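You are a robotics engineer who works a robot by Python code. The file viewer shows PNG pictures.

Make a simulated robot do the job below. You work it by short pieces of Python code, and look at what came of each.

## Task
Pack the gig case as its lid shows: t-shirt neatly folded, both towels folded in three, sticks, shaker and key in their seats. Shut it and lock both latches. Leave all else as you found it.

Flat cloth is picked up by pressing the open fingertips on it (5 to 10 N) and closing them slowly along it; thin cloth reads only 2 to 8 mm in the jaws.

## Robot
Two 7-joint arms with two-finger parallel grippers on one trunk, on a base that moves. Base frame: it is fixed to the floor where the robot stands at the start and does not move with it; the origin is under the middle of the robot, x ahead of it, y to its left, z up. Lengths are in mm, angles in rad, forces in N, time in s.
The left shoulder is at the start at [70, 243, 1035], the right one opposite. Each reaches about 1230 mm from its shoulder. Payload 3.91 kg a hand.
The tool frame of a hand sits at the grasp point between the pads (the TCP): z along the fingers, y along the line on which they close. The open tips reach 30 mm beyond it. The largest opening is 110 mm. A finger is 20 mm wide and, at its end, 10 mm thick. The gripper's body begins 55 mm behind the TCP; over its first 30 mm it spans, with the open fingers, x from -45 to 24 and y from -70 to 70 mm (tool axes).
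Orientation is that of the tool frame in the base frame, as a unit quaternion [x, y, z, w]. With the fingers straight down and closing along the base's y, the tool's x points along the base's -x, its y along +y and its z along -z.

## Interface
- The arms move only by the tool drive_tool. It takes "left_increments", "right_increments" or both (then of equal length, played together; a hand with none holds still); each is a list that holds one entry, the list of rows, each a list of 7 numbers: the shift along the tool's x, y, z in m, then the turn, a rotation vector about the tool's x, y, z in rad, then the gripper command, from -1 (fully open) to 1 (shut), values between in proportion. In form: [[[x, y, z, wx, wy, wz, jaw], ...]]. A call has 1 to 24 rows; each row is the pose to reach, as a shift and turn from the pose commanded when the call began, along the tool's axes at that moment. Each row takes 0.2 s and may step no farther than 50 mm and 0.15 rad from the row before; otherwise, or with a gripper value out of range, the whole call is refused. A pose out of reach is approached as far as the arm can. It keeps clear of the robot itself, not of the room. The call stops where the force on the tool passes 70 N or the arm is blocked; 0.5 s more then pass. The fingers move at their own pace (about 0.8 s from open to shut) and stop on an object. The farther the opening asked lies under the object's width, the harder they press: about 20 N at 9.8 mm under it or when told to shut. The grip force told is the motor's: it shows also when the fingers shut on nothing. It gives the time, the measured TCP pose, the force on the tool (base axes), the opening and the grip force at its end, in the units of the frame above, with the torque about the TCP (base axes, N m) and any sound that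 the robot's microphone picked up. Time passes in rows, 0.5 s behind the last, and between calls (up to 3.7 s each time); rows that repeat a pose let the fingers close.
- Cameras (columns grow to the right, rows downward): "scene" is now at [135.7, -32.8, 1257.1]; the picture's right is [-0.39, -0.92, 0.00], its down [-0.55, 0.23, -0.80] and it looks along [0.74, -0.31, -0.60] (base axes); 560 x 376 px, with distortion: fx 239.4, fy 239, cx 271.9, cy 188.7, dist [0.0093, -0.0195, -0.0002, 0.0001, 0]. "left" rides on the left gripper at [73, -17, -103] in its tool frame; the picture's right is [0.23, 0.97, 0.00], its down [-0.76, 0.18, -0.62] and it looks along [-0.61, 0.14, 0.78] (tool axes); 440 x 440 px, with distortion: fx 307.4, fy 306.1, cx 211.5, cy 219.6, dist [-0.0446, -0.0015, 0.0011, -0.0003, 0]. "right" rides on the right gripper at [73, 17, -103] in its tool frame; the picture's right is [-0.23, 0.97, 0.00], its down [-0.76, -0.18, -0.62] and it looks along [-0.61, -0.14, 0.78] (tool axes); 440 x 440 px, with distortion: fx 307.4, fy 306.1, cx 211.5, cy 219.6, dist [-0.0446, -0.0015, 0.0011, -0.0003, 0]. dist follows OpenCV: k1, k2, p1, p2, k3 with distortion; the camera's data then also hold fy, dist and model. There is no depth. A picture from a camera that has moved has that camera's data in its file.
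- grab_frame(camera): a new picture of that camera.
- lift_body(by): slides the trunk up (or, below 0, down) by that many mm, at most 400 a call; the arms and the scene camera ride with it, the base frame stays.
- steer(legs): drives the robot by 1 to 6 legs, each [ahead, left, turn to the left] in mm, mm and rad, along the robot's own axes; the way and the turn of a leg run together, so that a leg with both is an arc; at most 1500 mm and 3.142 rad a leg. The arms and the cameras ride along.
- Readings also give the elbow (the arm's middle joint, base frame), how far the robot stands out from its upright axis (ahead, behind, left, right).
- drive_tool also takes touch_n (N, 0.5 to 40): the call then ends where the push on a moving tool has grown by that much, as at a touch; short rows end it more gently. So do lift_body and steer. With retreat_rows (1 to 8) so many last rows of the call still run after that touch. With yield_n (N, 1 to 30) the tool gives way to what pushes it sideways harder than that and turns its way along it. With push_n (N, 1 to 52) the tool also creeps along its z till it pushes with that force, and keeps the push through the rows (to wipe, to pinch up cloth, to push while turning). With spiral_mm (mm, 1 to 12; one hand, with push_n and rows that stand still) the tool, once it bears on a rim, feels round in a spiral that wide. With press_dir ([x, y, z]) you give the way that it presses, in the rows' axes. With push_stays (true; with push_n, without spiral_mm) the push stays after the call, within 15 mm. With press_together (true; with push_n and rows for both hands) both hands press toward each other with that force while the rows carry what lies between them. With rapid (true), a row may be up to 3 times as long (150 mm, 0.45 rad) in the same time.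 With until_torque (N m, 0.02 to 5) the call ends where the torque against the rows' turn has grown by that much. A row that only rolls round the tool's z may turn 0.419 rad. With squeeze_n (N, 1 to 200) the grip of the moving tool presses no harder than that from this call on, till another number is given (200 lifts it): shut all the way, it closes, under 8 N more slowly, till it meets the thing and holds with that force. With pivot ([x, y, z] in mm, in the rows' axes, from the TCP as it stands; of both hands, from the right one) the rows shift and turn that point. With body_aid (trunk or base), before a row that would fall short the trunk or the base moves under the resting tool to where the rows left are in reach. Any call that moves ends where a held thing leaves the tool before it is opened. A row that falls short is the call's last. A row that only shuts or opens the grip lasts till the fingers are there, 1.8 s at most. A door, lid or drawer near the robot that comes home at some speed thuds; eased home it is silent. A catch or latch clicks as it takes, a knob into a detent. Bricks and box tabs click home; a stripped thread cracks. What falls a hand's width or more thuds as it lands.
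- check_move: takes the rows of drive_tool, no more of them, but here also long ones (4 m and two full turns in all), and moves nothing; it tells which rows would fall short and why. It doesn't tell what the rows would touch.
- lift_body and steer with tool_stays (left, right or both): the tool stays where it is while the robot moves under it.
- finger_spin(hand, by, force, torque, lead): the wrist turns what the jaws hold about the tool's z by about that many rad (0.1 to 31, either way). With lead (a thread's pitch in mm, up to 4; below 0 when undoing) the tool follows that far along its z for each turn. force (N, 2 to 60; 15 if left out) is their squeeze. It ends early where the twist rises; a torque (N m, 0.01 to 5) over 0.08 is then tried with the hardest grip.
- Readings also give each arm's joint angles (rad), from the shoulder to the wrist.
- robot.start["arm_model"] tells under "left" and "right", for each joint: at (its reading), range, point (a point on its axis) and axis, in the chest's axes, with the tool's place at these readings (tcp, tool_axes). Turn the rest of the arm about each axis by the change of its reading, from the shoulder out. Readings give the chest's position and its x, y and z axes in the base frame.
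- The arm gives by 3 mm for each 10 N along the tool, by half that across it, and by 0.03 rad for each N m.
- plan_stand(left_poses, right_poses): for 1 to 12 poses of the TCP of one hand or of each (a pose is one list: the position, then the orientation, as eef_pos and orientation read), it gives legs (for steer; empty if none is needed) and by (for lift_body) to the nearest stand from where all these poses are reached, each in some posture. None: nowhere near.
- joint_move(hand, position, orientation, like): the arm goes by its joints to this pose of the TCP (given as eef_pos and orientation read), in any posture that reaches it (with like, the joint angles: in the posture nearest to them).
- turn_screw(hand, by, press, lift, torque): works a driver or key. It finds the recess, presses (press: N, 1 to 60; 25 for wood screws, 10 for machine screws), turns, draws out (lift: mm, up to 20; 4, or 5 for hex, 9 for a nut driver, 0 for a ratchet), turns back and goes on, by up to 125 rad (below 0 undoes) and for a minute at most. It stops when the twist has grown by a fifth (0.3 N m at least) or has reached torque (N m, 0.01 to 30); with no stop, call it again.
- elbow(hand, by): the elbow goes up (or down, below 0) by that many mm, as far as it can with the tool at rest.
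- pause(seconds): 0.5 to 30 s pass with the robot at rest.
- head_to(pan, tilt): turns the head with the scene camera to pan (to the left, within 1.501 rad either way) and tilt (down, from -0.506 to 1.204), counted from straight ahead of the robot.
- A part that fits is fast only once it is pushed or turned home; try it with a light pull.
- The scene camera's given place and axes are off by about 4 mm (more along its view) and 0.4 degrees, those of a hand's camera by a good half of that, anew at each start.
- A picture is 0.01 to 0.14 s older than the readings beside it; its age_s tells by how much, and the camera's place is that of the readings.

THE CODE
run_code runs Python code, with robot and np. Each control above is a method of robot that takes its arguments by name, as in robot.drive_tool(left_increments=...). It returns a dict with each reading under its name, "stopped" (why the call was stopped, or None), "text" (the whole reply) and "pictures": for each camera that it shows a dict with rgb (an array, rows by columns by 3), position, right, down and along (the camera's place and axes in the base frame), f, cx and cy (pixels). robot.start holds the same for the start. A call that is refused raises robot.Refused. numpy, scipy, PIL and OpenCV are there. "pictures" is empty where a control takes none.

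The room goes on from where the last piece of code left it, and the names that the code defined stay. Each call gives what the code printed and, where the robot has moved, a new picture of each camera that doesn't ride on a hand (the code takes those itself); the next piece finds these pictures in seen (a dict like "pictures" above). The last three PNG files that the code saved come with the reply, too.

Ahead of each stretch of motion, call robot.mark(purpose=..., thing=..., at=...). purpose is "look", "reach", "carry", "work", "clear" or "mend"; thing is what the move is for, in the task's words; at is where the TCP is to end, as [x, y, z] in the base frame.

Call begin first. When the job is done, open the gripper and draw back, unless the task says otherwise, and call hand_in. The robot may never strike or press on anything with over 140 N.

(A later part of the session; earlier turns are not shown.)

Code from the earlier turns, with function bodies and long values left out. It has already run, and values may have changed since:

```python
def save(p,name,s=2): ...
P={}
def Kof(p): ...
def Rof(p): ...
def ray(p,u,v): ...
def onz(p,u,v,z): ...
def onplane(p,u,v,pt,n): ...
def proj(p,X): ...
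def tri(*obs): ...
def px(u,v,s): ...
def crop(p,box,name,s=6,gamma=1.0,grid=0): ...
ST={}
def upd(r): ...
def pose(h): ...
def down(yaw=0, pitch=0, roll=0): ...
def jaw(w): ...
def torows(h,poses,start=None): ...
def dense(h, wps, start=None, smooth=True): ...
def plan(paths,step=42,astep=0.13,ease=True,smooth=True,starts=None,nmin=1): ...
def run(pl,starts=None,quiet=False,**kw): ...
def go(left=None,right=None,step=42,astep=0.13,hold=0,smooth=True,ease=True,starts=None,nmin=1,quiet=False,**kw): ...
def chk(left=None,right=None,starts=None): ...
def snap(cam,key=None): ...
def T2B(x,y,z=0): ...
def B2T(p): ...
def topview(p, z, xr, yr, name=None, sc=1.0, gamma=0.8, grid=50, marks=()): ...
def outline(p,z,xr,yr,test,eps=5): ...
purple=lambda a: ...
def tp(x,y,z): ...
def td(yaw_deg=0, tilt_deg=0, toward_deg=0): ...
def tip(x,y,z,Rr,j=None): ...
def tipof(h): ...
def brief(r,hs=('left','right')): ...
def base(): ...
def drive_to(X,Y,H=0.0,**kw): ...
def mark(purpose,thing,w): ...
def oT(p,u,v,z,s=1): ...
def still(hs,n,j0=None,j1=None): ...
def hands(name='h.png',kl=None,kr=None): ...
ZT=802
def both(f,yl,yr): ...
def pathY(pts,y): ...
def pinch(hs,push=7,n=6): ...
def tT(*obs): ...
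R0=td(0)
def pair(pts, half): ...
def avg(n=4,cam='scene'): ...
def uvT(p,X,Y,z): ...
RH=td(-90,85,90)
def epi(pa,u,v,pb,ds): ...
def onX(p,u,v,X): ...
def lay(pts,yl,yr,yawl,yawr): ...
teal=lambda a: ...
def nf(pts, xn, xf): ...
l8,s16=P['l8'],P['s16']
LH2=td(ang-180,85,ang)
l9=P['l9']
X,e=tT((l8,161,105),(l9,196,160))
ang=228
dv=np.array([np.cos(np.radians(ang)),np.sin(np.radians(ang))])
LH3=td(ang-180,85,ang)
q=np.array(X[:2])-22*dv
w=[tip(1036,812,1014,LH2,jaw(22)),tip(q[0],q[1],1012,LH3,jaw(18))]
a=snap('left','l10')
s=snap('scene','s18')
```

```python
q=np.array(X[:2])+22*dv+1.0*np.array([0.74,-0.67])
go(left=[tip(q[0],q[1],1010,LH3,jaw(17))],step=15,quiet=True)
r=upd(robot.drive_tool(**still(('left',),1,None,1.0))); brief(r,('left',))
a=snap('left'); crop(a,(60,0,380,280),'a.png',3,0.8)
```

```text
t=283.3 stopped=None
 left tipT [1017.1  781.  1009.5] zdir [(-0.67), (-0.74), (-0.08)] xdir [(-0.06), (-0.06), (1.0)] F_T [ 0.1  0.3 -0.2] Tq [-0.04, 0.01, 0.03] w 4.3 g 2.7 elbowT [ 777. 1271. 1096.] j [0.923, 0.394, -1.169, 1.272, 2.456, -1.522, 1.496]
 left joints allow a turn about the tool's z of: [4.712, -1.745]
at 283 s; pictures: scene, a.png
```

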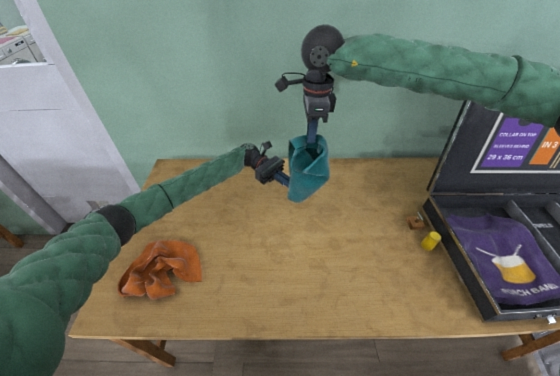

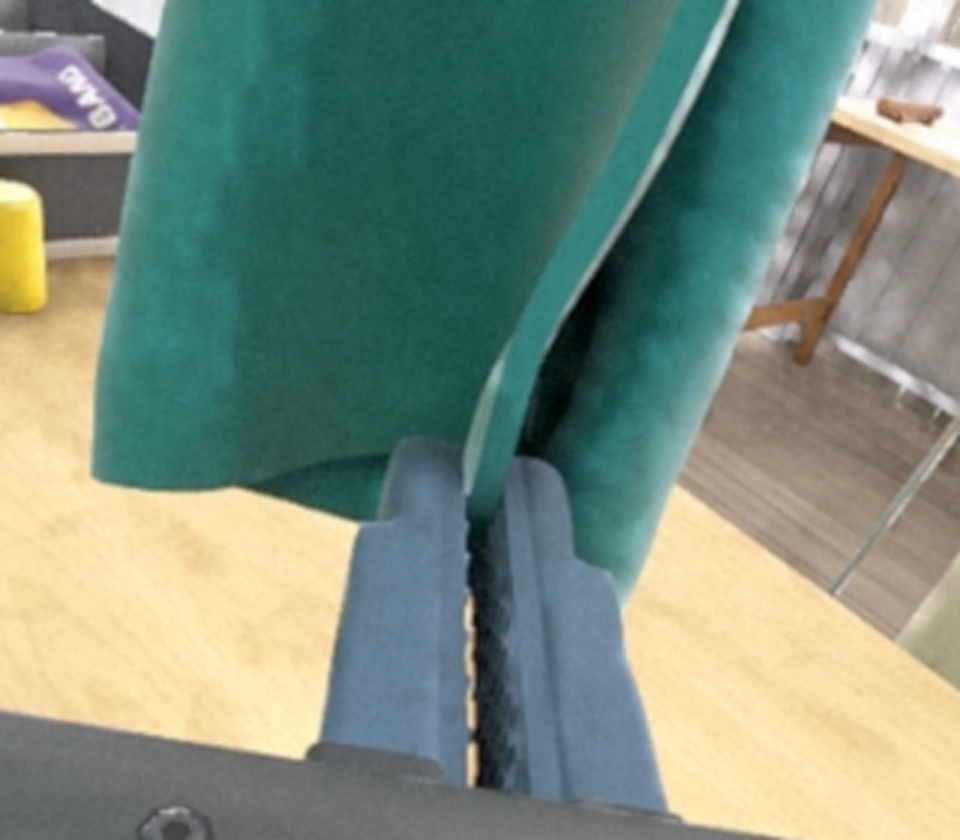

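```python
Lw=[]
for f in np.linspace(0,1,5)[1:]:
    th=np.radians(8+82*f); an=228+32*f
    Lw.append(tip(1017-20*f,751+200*np.sin(th),1220-205*np.cos(th),td(an-180,85*(1-f),an)))
chk(left=Lw); go(left=Lw,step=26,astep=0.12)
crop(snap('scene'),(160,40,400,260),'a.png',4,0.7)
r=upd(robot.drive_tool(**still(('right',),1,None,jaw(60))))
go(left=[tip(990,1000,1335,td(80))],right=[tip(985,700,1215,td(-90,20,90),jaw(60))],step=25)
```

```text
every row is in reach
t=287.3 stopped=None
 left tipT [ 995.9  951.2 1220.4] zdir [(0.0), (0.0), (-1.0)] xdir [(-0.17), (-0.99), (-0.0)] F_T [ 0.1 -0.4 -0.4] Tq [0.03, 0.01, -0.01] w 4.0 g 2.9 elbowT [ 796. 1415. 1413.] j [1.613, 0.703, -1.51, 1.967, 1.623, -1.637, 2.665]
 left joints allow a turn about the tool's z of: [5.585, -0.349]
t=291.4 stopped=None
 left tipT [ 989.7  999.4 1335.1] zdir [(-0.0), (0.0), (-1.0)] xdir [(-0.18), (-0.98), (-0.0)] F_T [ 0.  -0.3 -0.8] Tq [0.06, 0.01, 0.0] w 4.0 g 2.0 elbowT [ 767. 1444. 1463.] j [1.728, 0.771, -1.428, 1.951, 1.765, -1.758, 2.601]
 right tipT [ 984.1  699.1 1215.6] zdir [(0.0), (0.34), (-0.94)] xdir [(0.0), (0.94), (0.34)] F_T [0.  0.6 0.5] Tq [-0.1, -0.03, 0.02] w 59.8 g 0.1 elbowT [ 714.  199. 1365.] j [1.473, 0.923, -1.372, 2.033, -1.426, 1.389, -0.471]
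 left joints allow a turn about the tool's z of: [5.585, -0.349] | right joints allow a turn about the tool's z of: [3.491, -2.443]
at 292 s; pictures: scene, a.png
```

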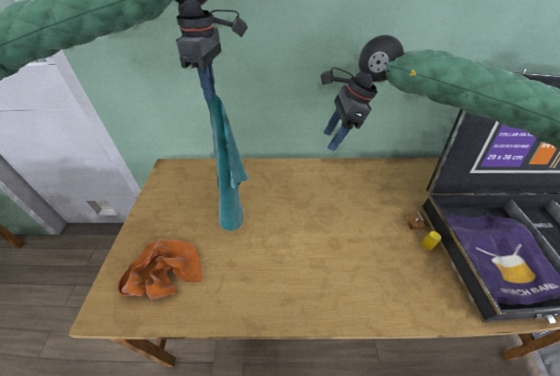

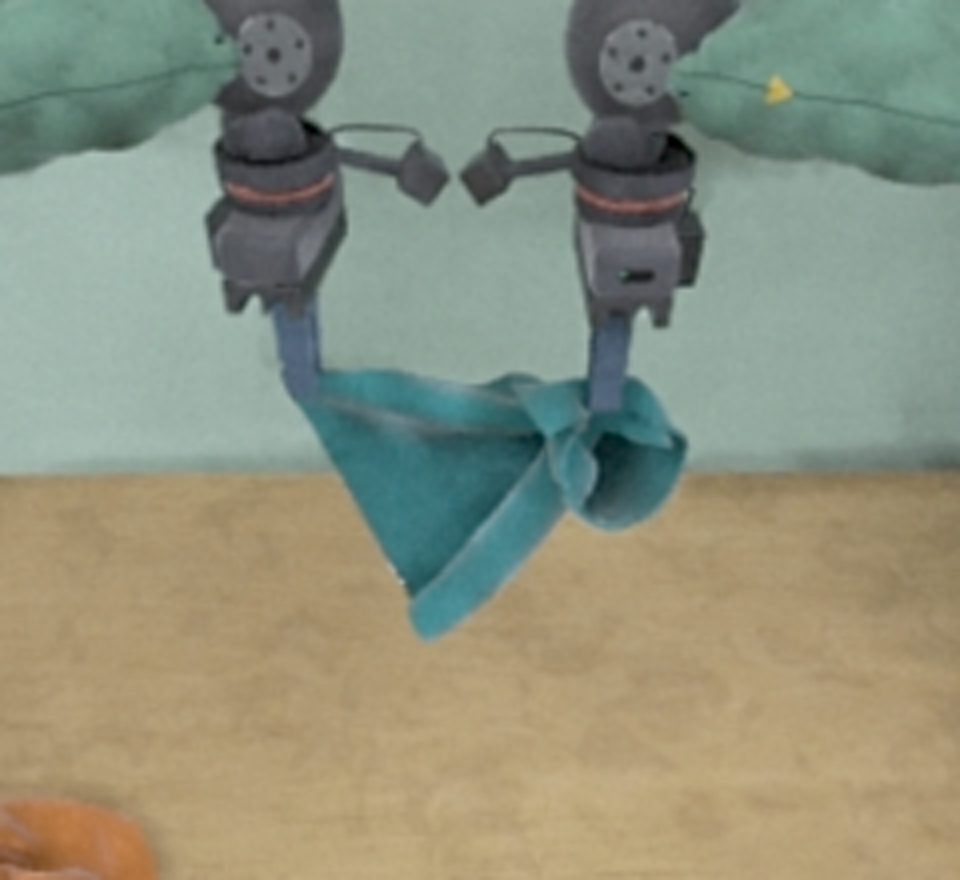

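```python
go(right=[tip(985,770,1110,RH,jaw(60))],step=32)
r_=snap('right','r8'); crop(r_,(0,0,440,300),'a.png',3,0.8,20)
s=snap('scene','s19'); crop(s,(150,75,280,240),'b.png',7,0.7,10)
```

```text
t=296.2 stopped=None
 right tipT [ 986.4  770.6 1109.8] zdir [(-0.0), (1.0), (-0.09)] xdir [(0.0), (0.09), (1.0)] F_T [0.1 1.2 0.7] Tq [-0.06, -0.09, 0.05] w 59.8 g 0.1 elbowT [ 615.  207. 1135.] j [0.723, 0.894, -0.972, 1.89, -0.677, 0.756, -1.419]
 right joints allow a turn about the tool's z of: [5.585, -1.92]
at 297 s; pictures: scene, a.png, b.png
```

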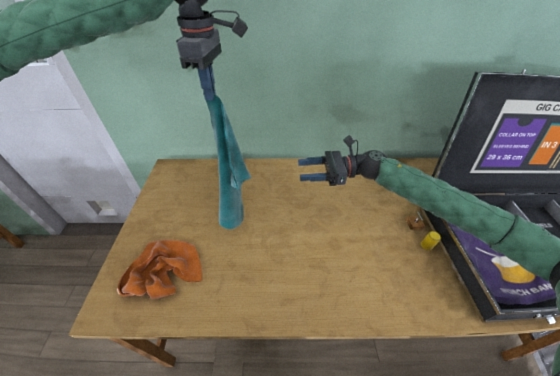

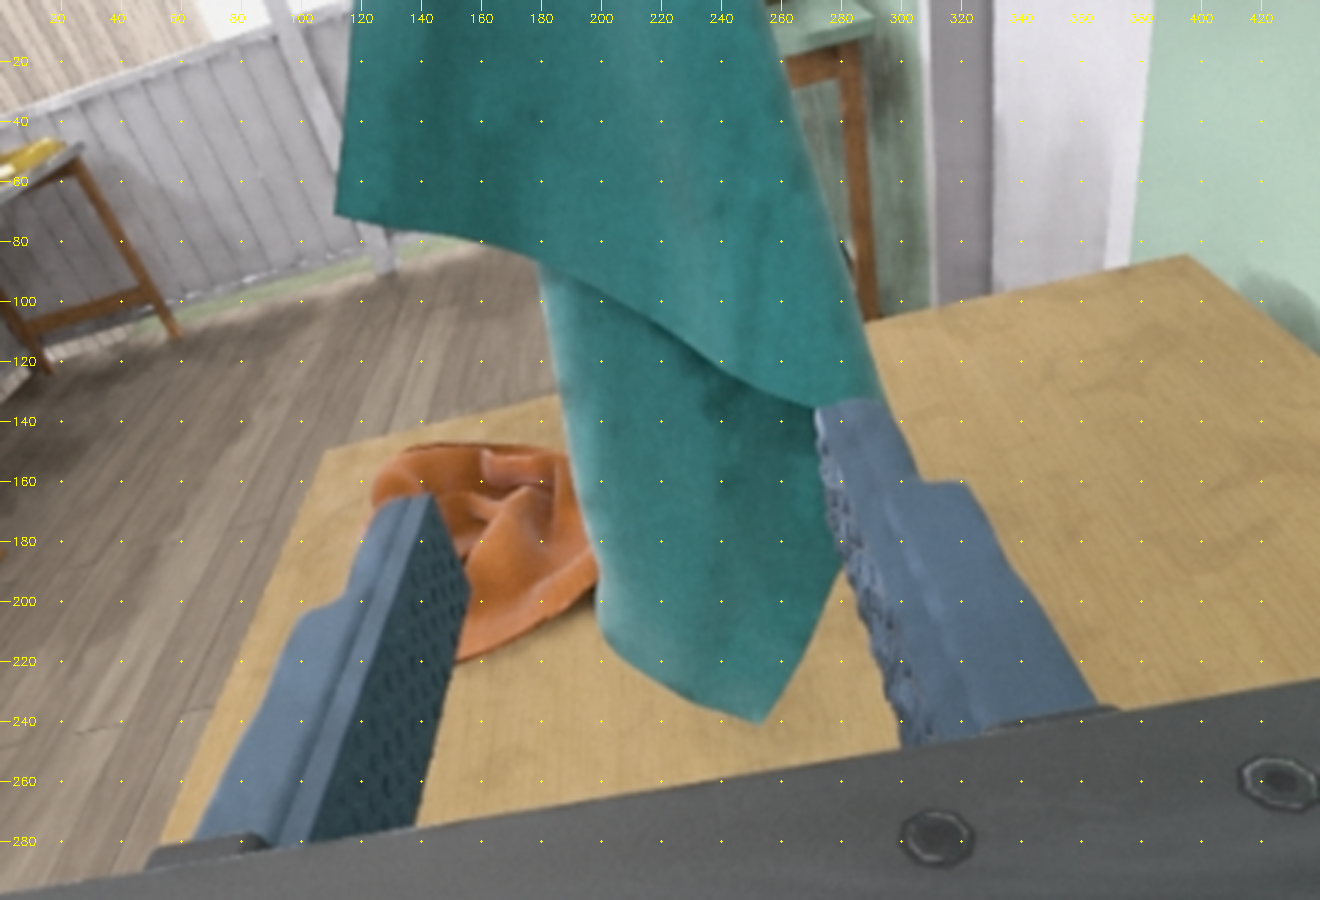

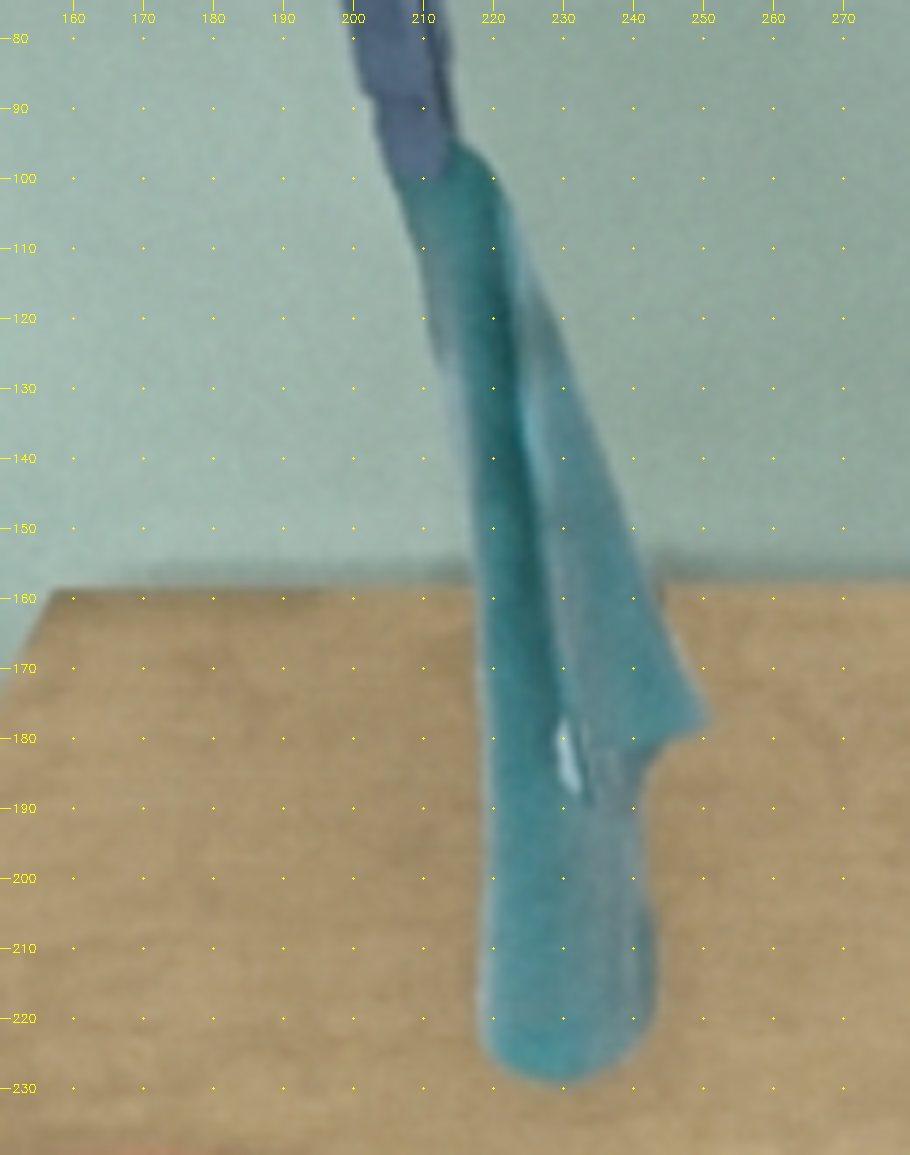

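```python
r8,s19=P['r8'],P['s19']
print('corner',tT((r8,111,71),(s19,233.5,189)))
print('edge up'); epi(r8,114.5,20,s19,range(300,380,15))
print('bottom'); epi(r8,180,86,s19,range(300,360,15))
X,e=tT((r8,111,71),(s19,233.5,189))
ang=0; RF=td(ang-180,76,ang)
w=[tip(860,860,1125,td(-140,80,40),jaw(56)),tip(X[0]-45,X[1],X[2]+34,RF,jaw(56))]
chk(right=w)
```

```text
corner ([892.7, 956.7, 1120.9], [0.0, 0.0])
edge up
   300 [ 921.8  931.2 1163. ] [242.3 170.6]
   315 [ 917.7  945.5 1161.4] [236.9 172.1]
   330 [ 913.6  959.9 1159.9] [231.5 173.5]
   345 [ 909.5  974.2 1158.4] [226.1 175. ]
   360 [ 905.4  988.6 1156.8] [220.6 176.4]
   375 [ 901.2 1002.9 1155.3] [215.2 177.9]
bottom
   300 [ 958.   925.9 1100.9] [246.9 177.9]
   315 [ 955.7  940.  1096.2] [242.3 179.5]
   330 [ 953.4  954.  1091.6] [237.7 181.2]
   345 [ 951.1  968.1 1086.9] [233.2 182.8]
every row is in reach
at 301 s; pictures: scene
```

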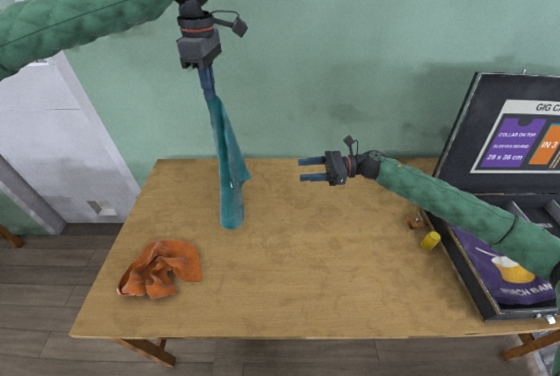

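```python
RF=td(-180,64,0); zf=B2T(RF.apply([0,0,1])); xf=B2T(RF.apply([1,0,0])); G=np.array(X)+20*xf+28*zf+np.array([0,2,0]); print(G,zf,xf)
w=[tip(865,860,1150,td(-140,72,40),jaw(56)),tip(*(G-62*zf),RF,jaw(56))]
chk(right=w); mark('mend','teal towel',tip(*G,RF)); go(right=w,step=28)
r_=snap('right','r9'); crop(r_,(0,0,440,300),'a.png',2,0.8,20); print(proj(r_,tp(*X)))
```

```text
[ 926.6  958.7 1126.6] [ 0.9 -0.  -0.4] [0.4 0.  0.9]
every row is in reach
t=308.4 stopped=None
 right tipT [ 870.8  959.6 1153.3] zdir [(0.9), (0.0), (-0.43)] xdir [(0.43), (0.0), (0.9)] F_T [-0.1  0.6  1.9] Tq [-0.07, 0.19, -0.11] w 56.9 g 0.0 elbowT [ 894.  524. 1355.] j [1.518, 0.222, -1.862, 2.332, 0.337, -1.983, -1.131]
 right joints allow a turn about the tool's z of: [4.363, -2.618]
[[222.  169.5]]
at 309 s; pictures: scene, a.png
```

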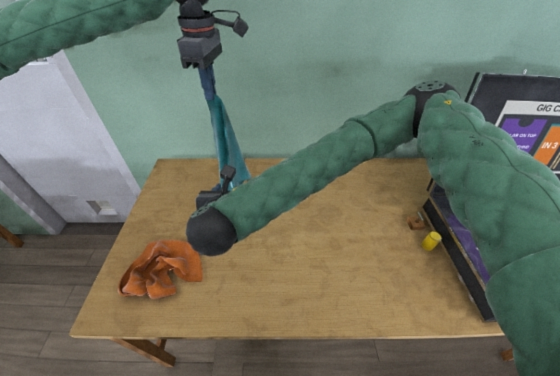

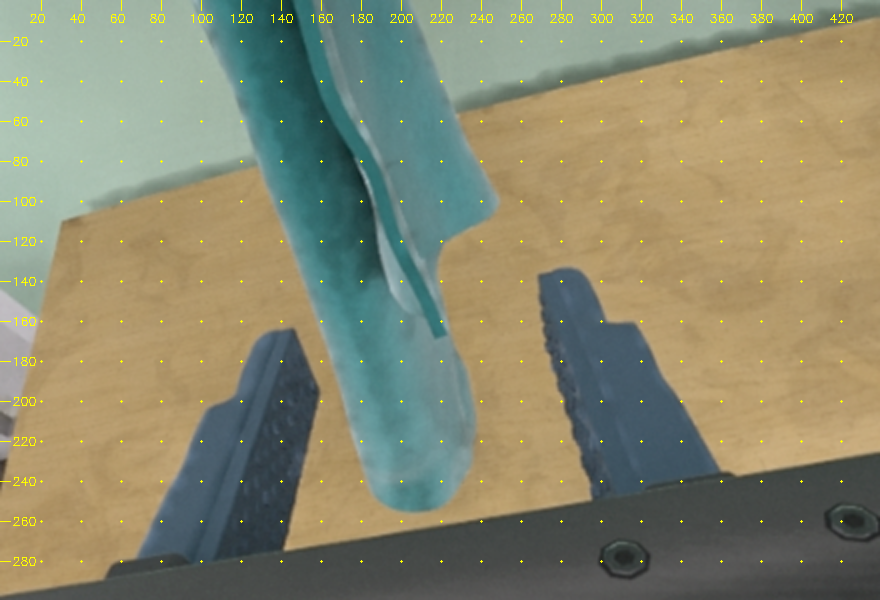

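```python
go(right=[tip(*(G+np.array([0,3,0])),RF,jaw(46))],step=18,quiet=True)
r=upd(robot.drive_tool(**still(('right',),1,None,1.0))); brief(r,('right',))
crop(snap('right'),(0,0,440,300),'a.png',2,0.8)
Lw=[];Rw=[]
for f in np.linspace(0,1,6)[1:]:
    th=np.radians(17+73*f); lx=990+55*f; lz=1335-85*f; ly=1000; d=222+12*f
    Lw.append(tip(lx,ly,lz,td(80-80*f)))
    Rw.append(tip(lx-d*np.sin(th),ly-38*(1-f),lz-d*np.cos(th),td(-180,64*(1-f),0)))
chk(left=Lw,right=Rw)
```

```text
t=312.7 stopped=None
 right tipT [ 925.9  960.7 1126.6] zdir [(0.9), (-0.01), (-0.44)] xdir [(0.44), (0.0), (0.9)] F_T [-0.4  0.5  1.6] Tq [-0.05, 0.13, -0.07] w 3.2 g 20.7 elbowT [ 890.  507. 1351.] j [1.513, 0.255, -1.89, 2.229, 0.304, -1.861, -1.162]
 right joints allow a turn about the tool's z of: [4.538, -2.618]
every row is in reach
at 313 s; pictures: scene, a.png
```

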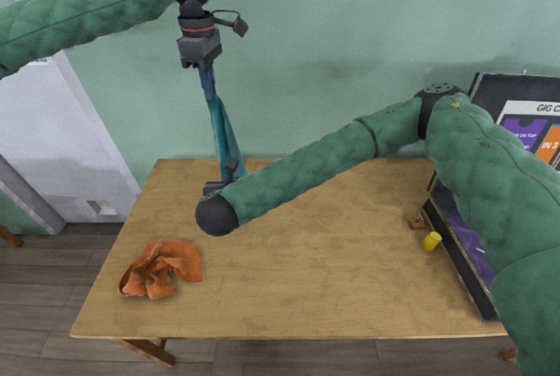

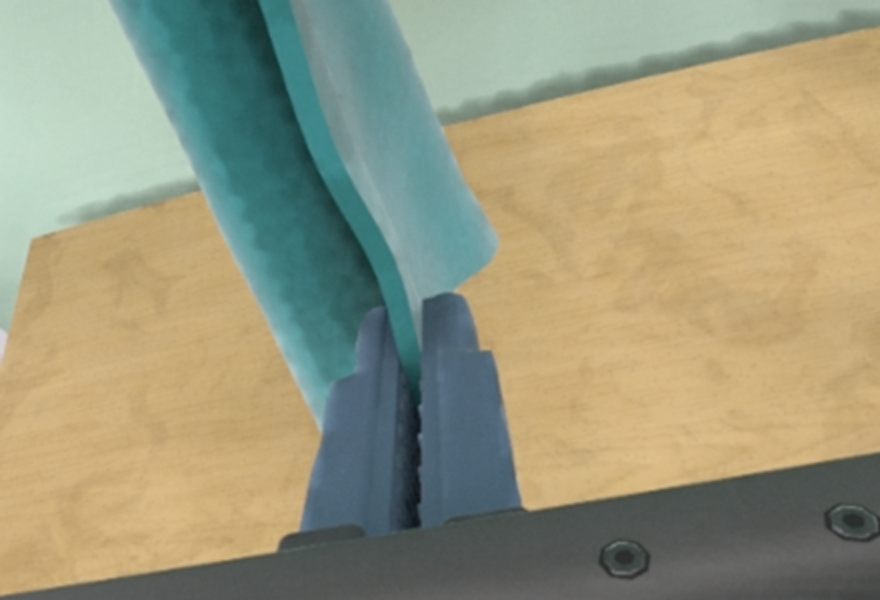

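```python
go(left=Lw,right=Rw,step=24,astep=0.12)
s=snap('scene'); crop(s,(120,60,340,300),'b.png',4,0.7,20); hands();
```

```text
t=316.3 stopped=None
 left tipT [1045.5  999.7 1250.6] zdir [(0.01), (-0.0), (-1.0)] xdir [(-1.0), (0.0), (-0.01)] F_T [-0.2 -0.1 -0.7] Tq [0.02, -0.02, 0.01] w 4.0 g 2.0 elbowT [ 785. 1429. 1411.] j [1.595, 0.737, -1.44, 1.862, 1.618, -1.698, 1.131]
 right tipT [ 810.9  998.4 1250.8] zdir [(-0.0), (0.0), (-1.0)] xdir [(1.0), (0.0), (-0.0)] F_T [-0.1  0.2  0.1] Tq [-0.04, -0.04, 0.0] w 3.2 g 20.1 elbowT [ 893.  512. 1389.] j [1.545, 0.246, -1.377, 2.087, 1.634, -1.744, -1.302]
 left joints allow a turn about the tool's z of: [4.014, -1.92] | right joints allow a turn about the tool's z of: [4.363, -1.571]
at 317 s; pictures: scene, b.png, h.png
```

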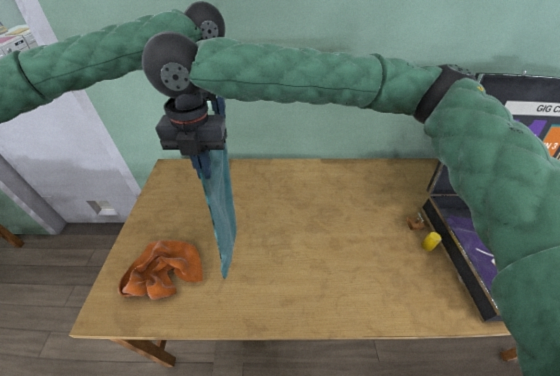

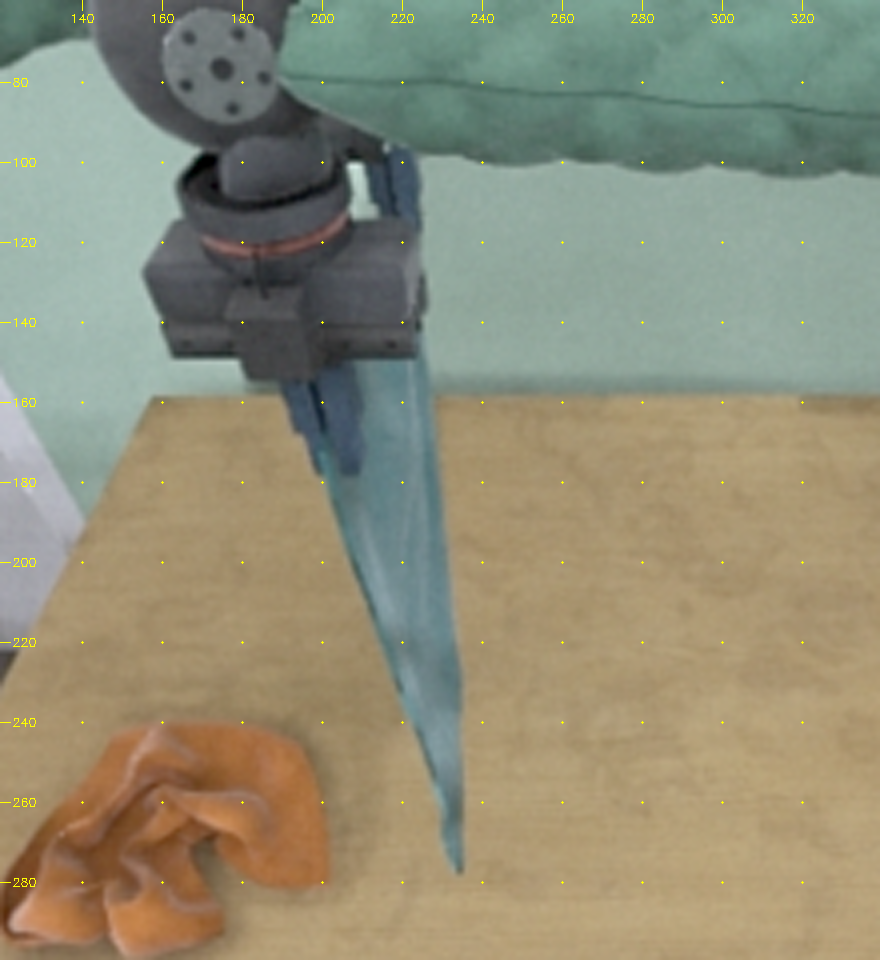

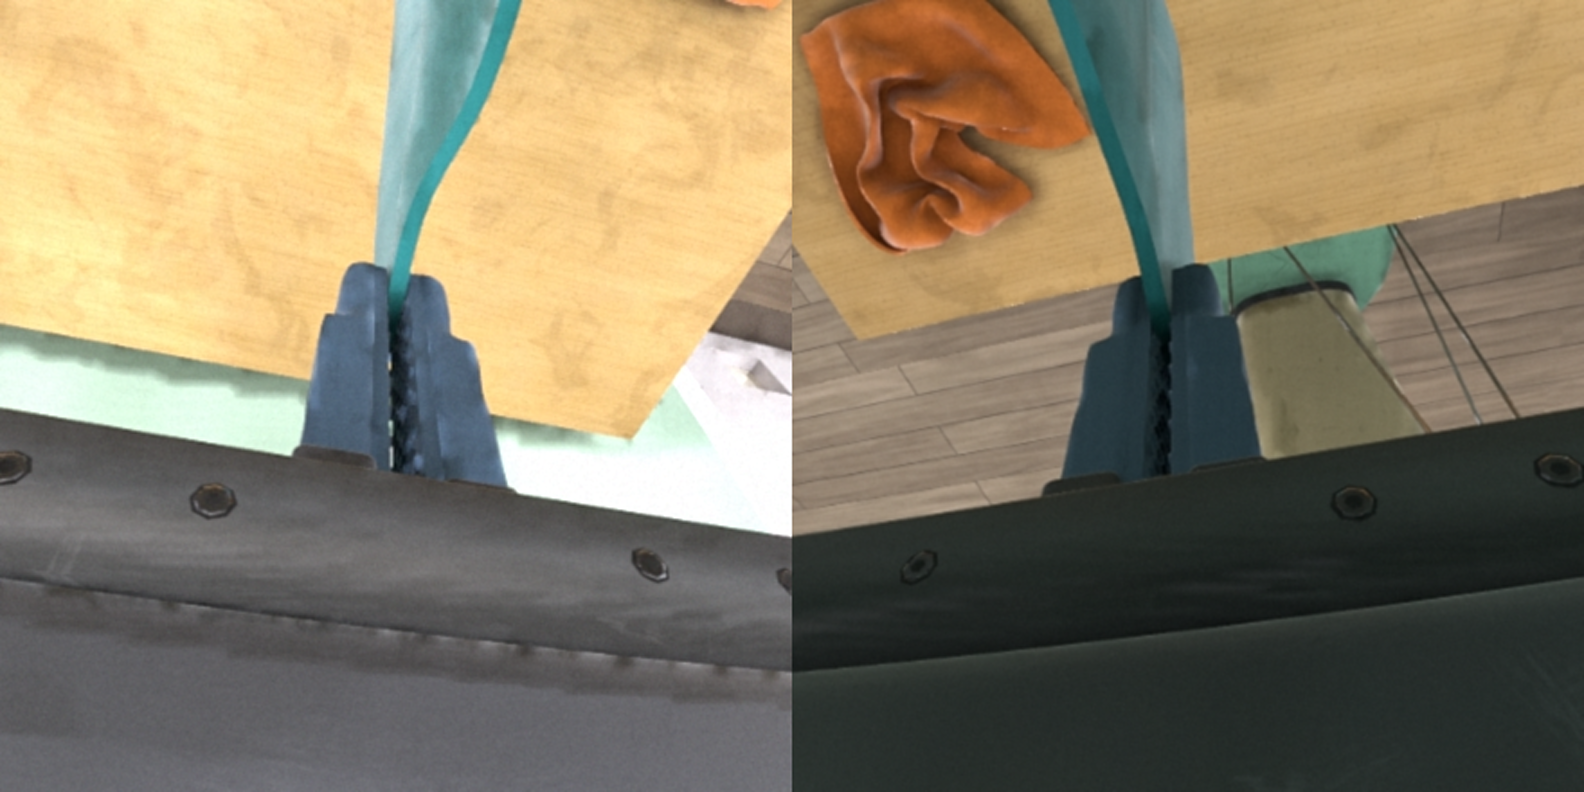

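```python
def fn(pts,xf,xn,dyl=0):
    # left hand far (yaw 0), right hand near (yaw -180); pts (Y,z,tilt,toward,jaw)
    return dict(left=[tip(xf,y+dyl,z,td(0,t,to),j) for y,z,t,to,j in pts],right=[tip(xn,y,z,td(-180,t,to),j) for y,z,t,to,j in pts])
f=fn([(1020,1215,0,90,None),(975,1172,3,90,None),(825,1020,14,90,None),(690,872,26,90,None),(625,816,28,90,None)],1049,807,-8)
chk(**f); go(**f,step=24)
s=avg(1); topview(s,806,(700,1250),(550,1150),'a.png',1.5); hands();
```

```text
every row is in reach
t=327.7 stopped=None
 left tipT [1048.5  616.6  814.7] zdir [(0.0), (0.47), (-0.88)] xdir [(-1.0), (-0.0), (-0.0)] F_T [ 0.   0.  -0.2] Tq [0.03, 0.01, 0.01] w 4.0 g 1.9 elbowT [ 843.  940. 1202.] j [1.213, -0.22, -1.848, 0.915, 1.225, -1.669, 1.243]
 right tipT [809.  625.8 814.6] zdir [(-0.0), (0.47), (-0.88)] xdir [(1.0), (0.0), (0.0)] F_T [-0.2  0.5  0.8] Tq [-0.15, -0.08, 0.01] w 3.2 g 19.5 elbowT [ 570.  136. 1230.] j [0.92, 1.126, -1.637, 2.096, 1.264, -0.75, -2.218]
 left joints allow a turn about the tool's z of: [4.189, -1.745] | right joints allow a turn about the tool's z of: [5.411, -0.698]
at 328 s; pictures: scene, a.png, h.png
```

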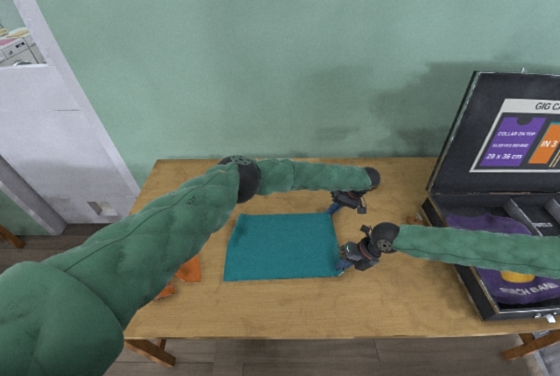

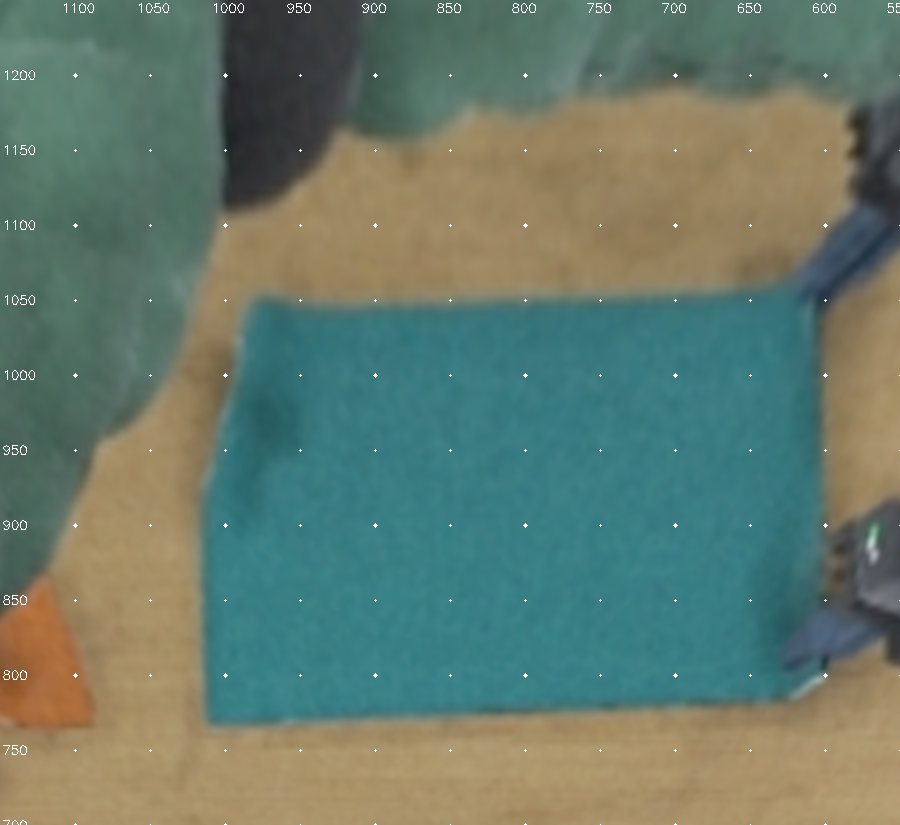

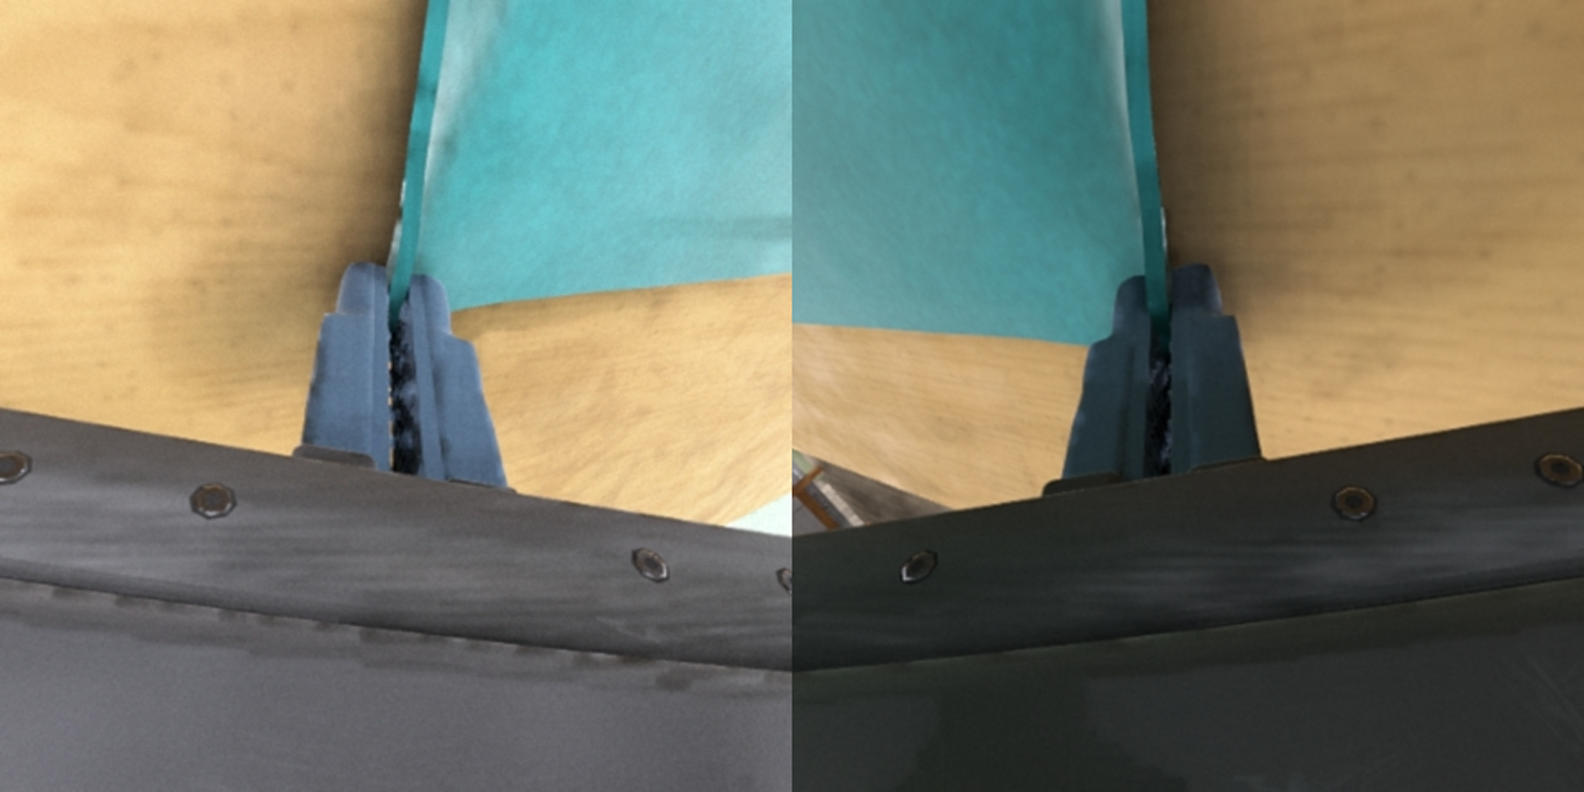

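```python
drive_to(300,775,0); brief(ST)
s=avg(2); topview(s,806,(700,1250),(480,1080),'a.png',1.5);
```

```text
base [298.28, 776.13, 0.004] chest z 1391.0 stopped None
t=329.6 stopped=None
 left tipT [1058.2  541.8  814.5] zdir [(-0.01), (0.47), (-0.88)] xdir [(-1.0), (-0.0), (0.01)] F_T [ 0.1 -0.1 -0.6] Tq [0.05, 0.04, 0.0] w 4.0 g 2.1 elbowT [ 852.  867. 1202.] j [1.211, -0.22, -1.845, 0.913, 1.23, -1.669, 1.237]
 right tipT [819.  551.1 814.2] zdir [(-0.0), (0.47), (-0.88)] xdir [(1.0), (0.0), (0.0)] F_T [-0.1  0.7  0.7] Tq [-0.17, -0.07, 0.01] w 3.2 g 19.8 elbowT [ 580.   63. 1230.] j [0.92, 1.126, -1.637, 2.096, 1.264, -0.752, -2.217]
at 330 s; pictures: scene, a.png
```

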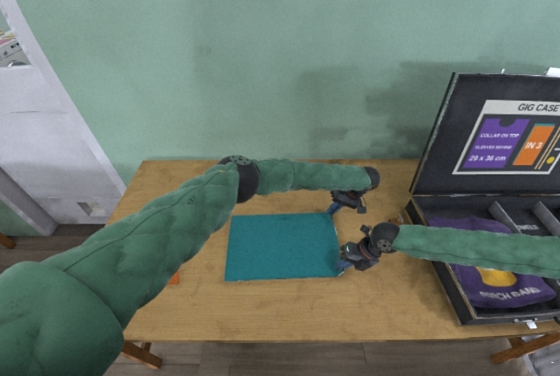

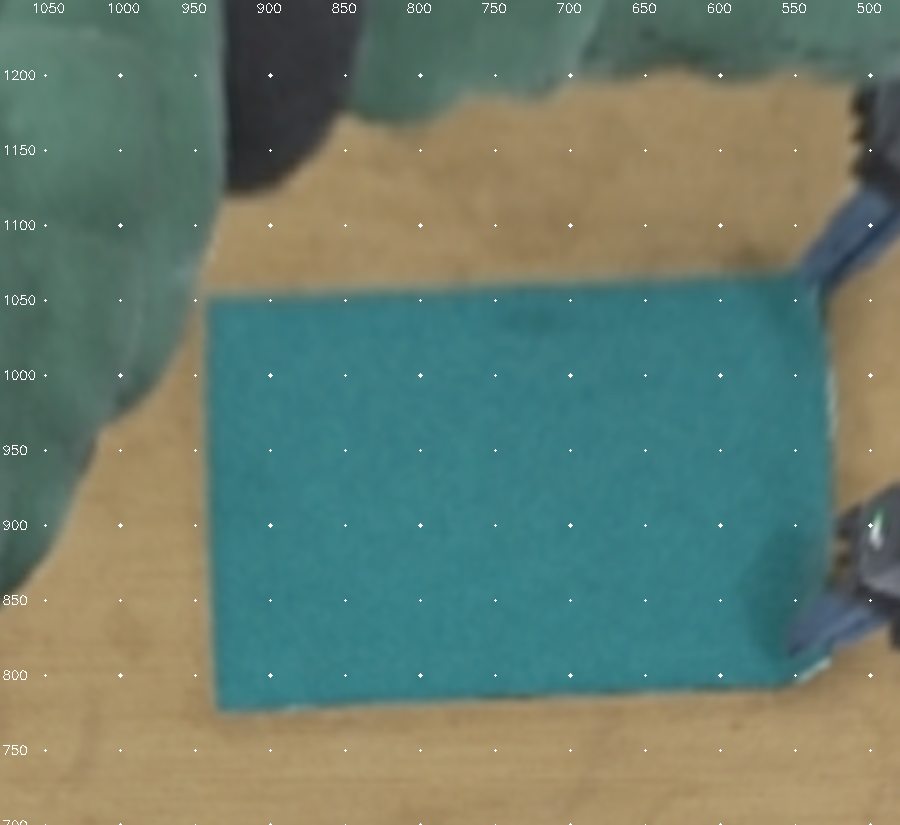

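```python
mark('reach','teal towel',tip(1035,811,ZT+7,R0))
r=upd(robot.drive_tool(**still(('left','right'),1,None,jaw(24))))
R180=td(-180)
wl=[tip(1058,522,845,td(0,22,90),jaw(30)),tip(1052,560,885,td(0,8,90),jaw(46)),tip(1040,760,870,R0,jaw(50)),tip(1035,811,832,R0,jaw(50))]
wr=[tip(819,525,845,td(-180,22,90),jaw(30)),tip(814,560,885,td(-180,8,90),jaw(46)),tip(806,755,870,R180,jaw(50)),tip(803,805,832,R180,jaw(50))]
chk(left=wl,right=wr); go(left=wl,right=wr,step=32)
s=avg(2); topview(s,806,(700,1250),(480,1080),'a.png',1.5); a,b=hands();
```

```text
every row is in reach
t=334.4 stopped=None
 left tipT [1034.6  810.8  832.1] zdir [(-0.0), (0.0), (-1.0)] xdir [(-1.0), (0.0), (0.0)] F_T [-0.  -0.1 -0.5] Tq [0.01, 0.0, 0.01] w 49.0 g 0.0 elbowT [ 826. 1245. 1208.] j [1.196, 0.496, -1.698, 1.641, 1.199, -1.299, 1.215]
 right tipT [803.2 803.9 831.3] zdir [(0.01), (-0.0), (-1.0)] xdir [(1.0), (-0.0), (0.01)] F_T [-0.   0.3  0.9] Tq [-0.05, -0.02, 0.02] w 48.6 g 0.1 elbowT [ 785.  308. 1129.] j [1.012, 0.499, -1.691, 2.054, 0.939, -1.477, -1.52]
 left joints allow a turn about the tool's z of: [4.189, -1.92] | right joints allow a turn about the tool's z of: [5.236, -1.92]
at 334 s; pictures: scene, a.png, h.png
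```

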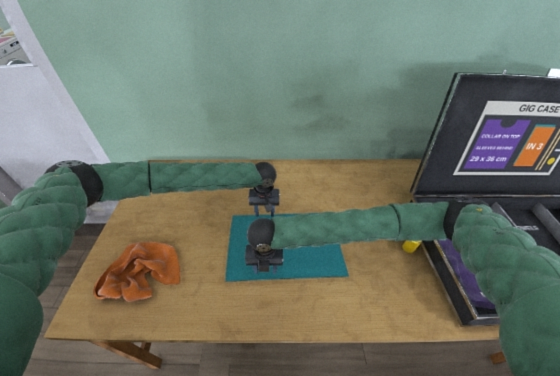

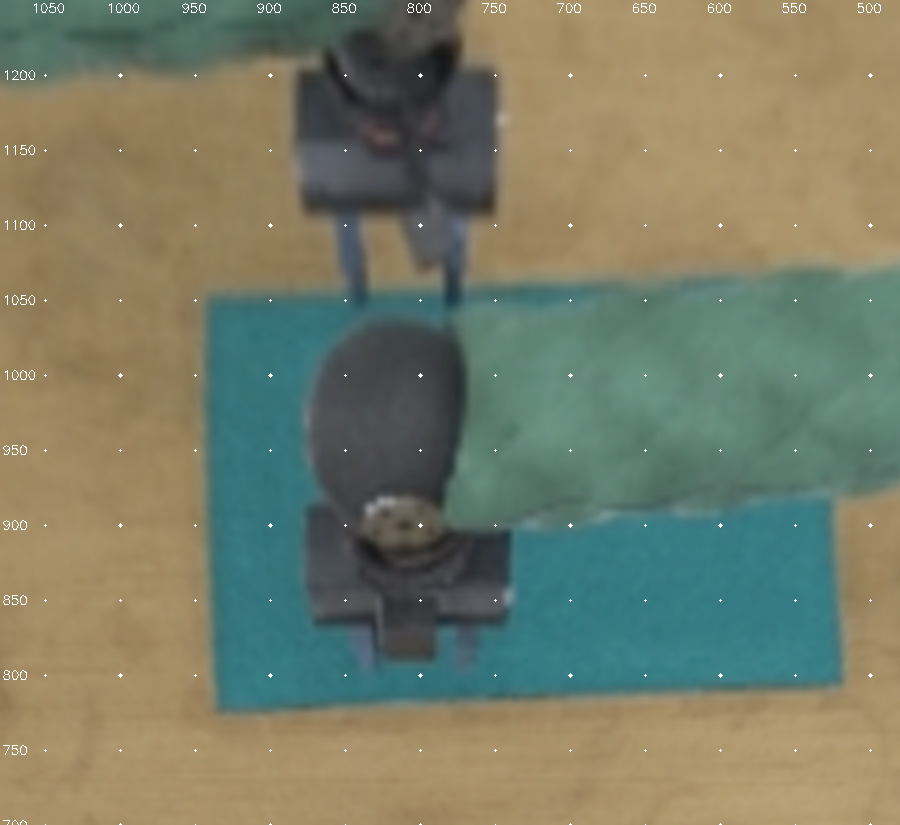

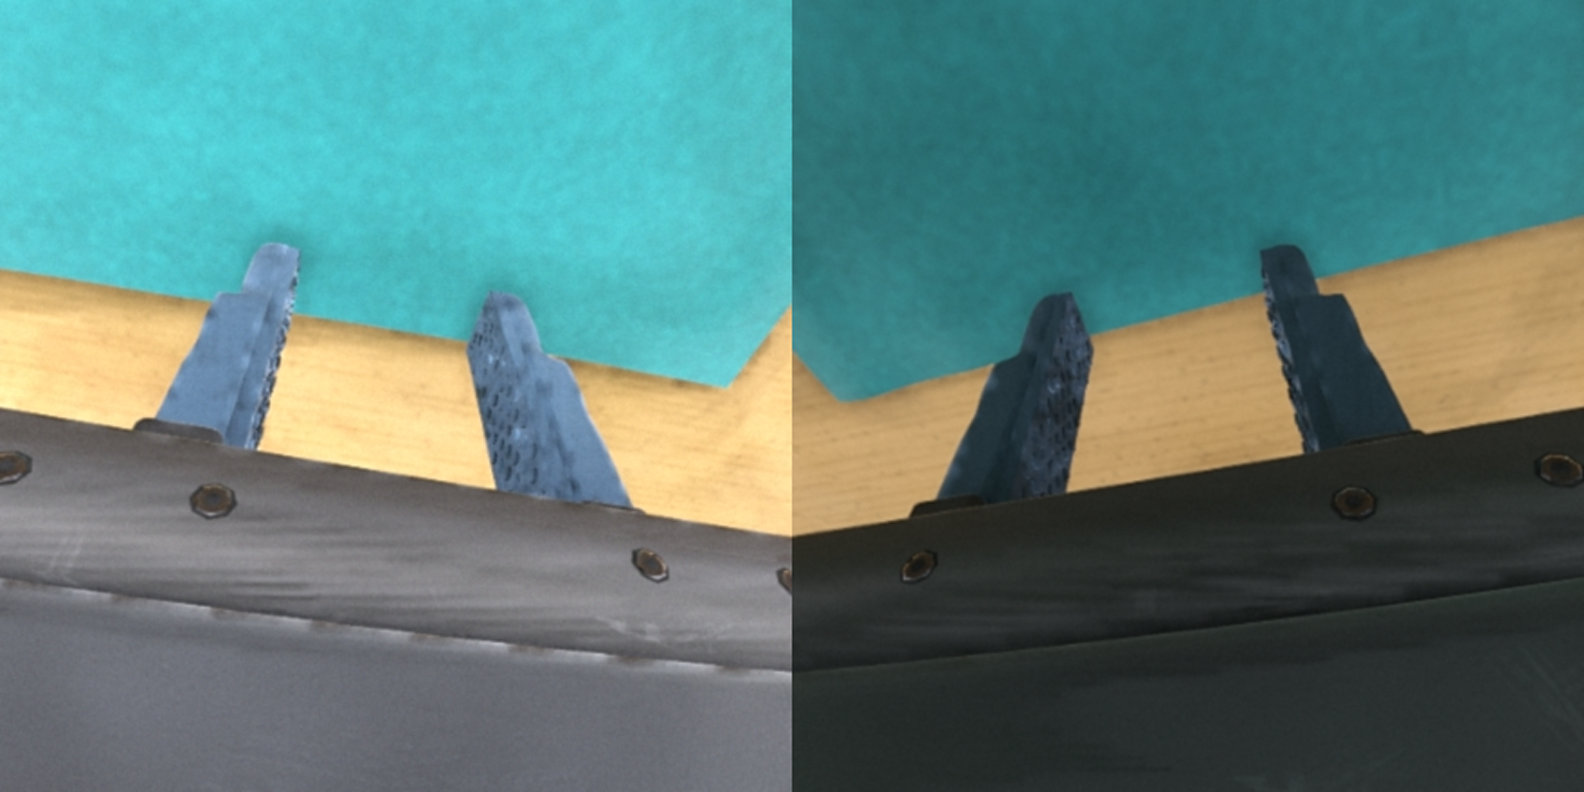

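```python
go(left=[tip(1035,812,809,R0)],right=[tip(804,806,809,R180)],step=14,quiet=True)
mark('work','teal towel',tip(1035,812,803,R0))
pinch(('left','right'),8,3)
mark('carry','teal towel',tip(985,-170,830,R0))
f=dict(left=[tip(1036,808,840,R0),tip(1036,770,1060,R0),tip(1036,750,1195,R0)],right=[tip(802,803,840,R180),tip(801,768,1060,R180),tip(801,750,1195,R180)])
go(**f,step=28)
s=snap('scene'); crop(s,(180,60,400,300),'b.png',4,0.7,20); hands();
```

```text
t=336.4 stopped=None
 left tipT [1035.3  811.7  803.5] zdir [(0.01), (-0.0), (-1.0)] xdir [(-1.0), (0.0), (-0.01)] F_T [-1.1  1.2 10. ] Tq [0.06, 0.03, 0.02] w 48.6 g 0.0 elbowT [ 821. 1241. 1192.] j [1.161, 0.487, -1.702, 1.604, 1.168, -1.264, 1.199]
 right tipT [803.8 806.3 804.7] zdir [(-0.0), (-0.0), (-1.0)] xdir [(1.0), (-0.0), (-0.0)] F_T [ 0.4 -0.8  4.4] Tq [-0.06, -0.05, 0.02] w 48.6 g 0.1 elbowT [ 780.  313. 1118.] j [0.988, 0.489, -1.705, 2.009, 0.922, -1.445, -1.539]
 left joints allow a turn about the tool's z of: [4.189, -1.92] | right joints allow a turn about the tool's z of: [5.585, -1.92]
t=339.0 stopped=None
 left tipT [1035.7  811.   803.6] zdir [(0.01), (-0.01), (-1.0)] xdir [(-1.0), (-0.0), (-0.01)] F_T [-1.1 -1.3  9.5] Tq [-0.06, 0.01, 0.01] w 5.4 g 13.0 elbowT [ 820. 1242. 1191.] j [1.157, 0.487, -1.696, 1.604, 1.169, -1.262, 1.203]
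 right tipT [804.3 806.5 804.1] zdir [(-0.01), (0.0), (-1.0)] xdir [(1.0), (0.0), (-0.01)] F_T [-0.3 -0.   8.2] Tq [-0.06, 0.01, 0.01] w 5.0 g 13.9 elbowT [ 780.  313. 1118.] j [0.988, 0.49, -1.705, 2.007, 0.923, -1.438, -1.548]
 left joints allow a turn about the tool's z of: [4.189, -1.92] | right joints allow a turn about the tool's z of: [5.585, -1.92]
t=342.7 stopped=None
 left tipT [1036.3  748.3 1191.1] zdir [(-0.01), (0.0), (-1.0)] xdir [(-1.0), (-0.0), (0.01)] F_T [-2.  -0.  -0.7] Tq [0.0, 0.05, 0.01] w 5.0 g 12.4 elbowT [ 870. 1224. 1376.] j [1.525, 0.452, -1.466, 1.792, 1.545, -1.662, 1.337]
 right tipT [ 800.   748.7 1192.4] zdir [(0.0), (0.0), (-1.0)] xdir [(1.0), (0.0), (0.0)] F_T [3.  0.6 0.2] Tq [-0.11, 0.07, 0.02] w 5.0 g 13.5 elbowT [ 831.  256. 1343.] j [1.443, 0.607, -1.384, 2.356, 1.562, -1.724, -1.405]
 left joints allow a turn about the tool's z of: [4.189, -1.745] | right joints allow a turn about the tool's z of: [4.363, -1.571]
at 344 s; pictures: scene, b.png, h.png
```

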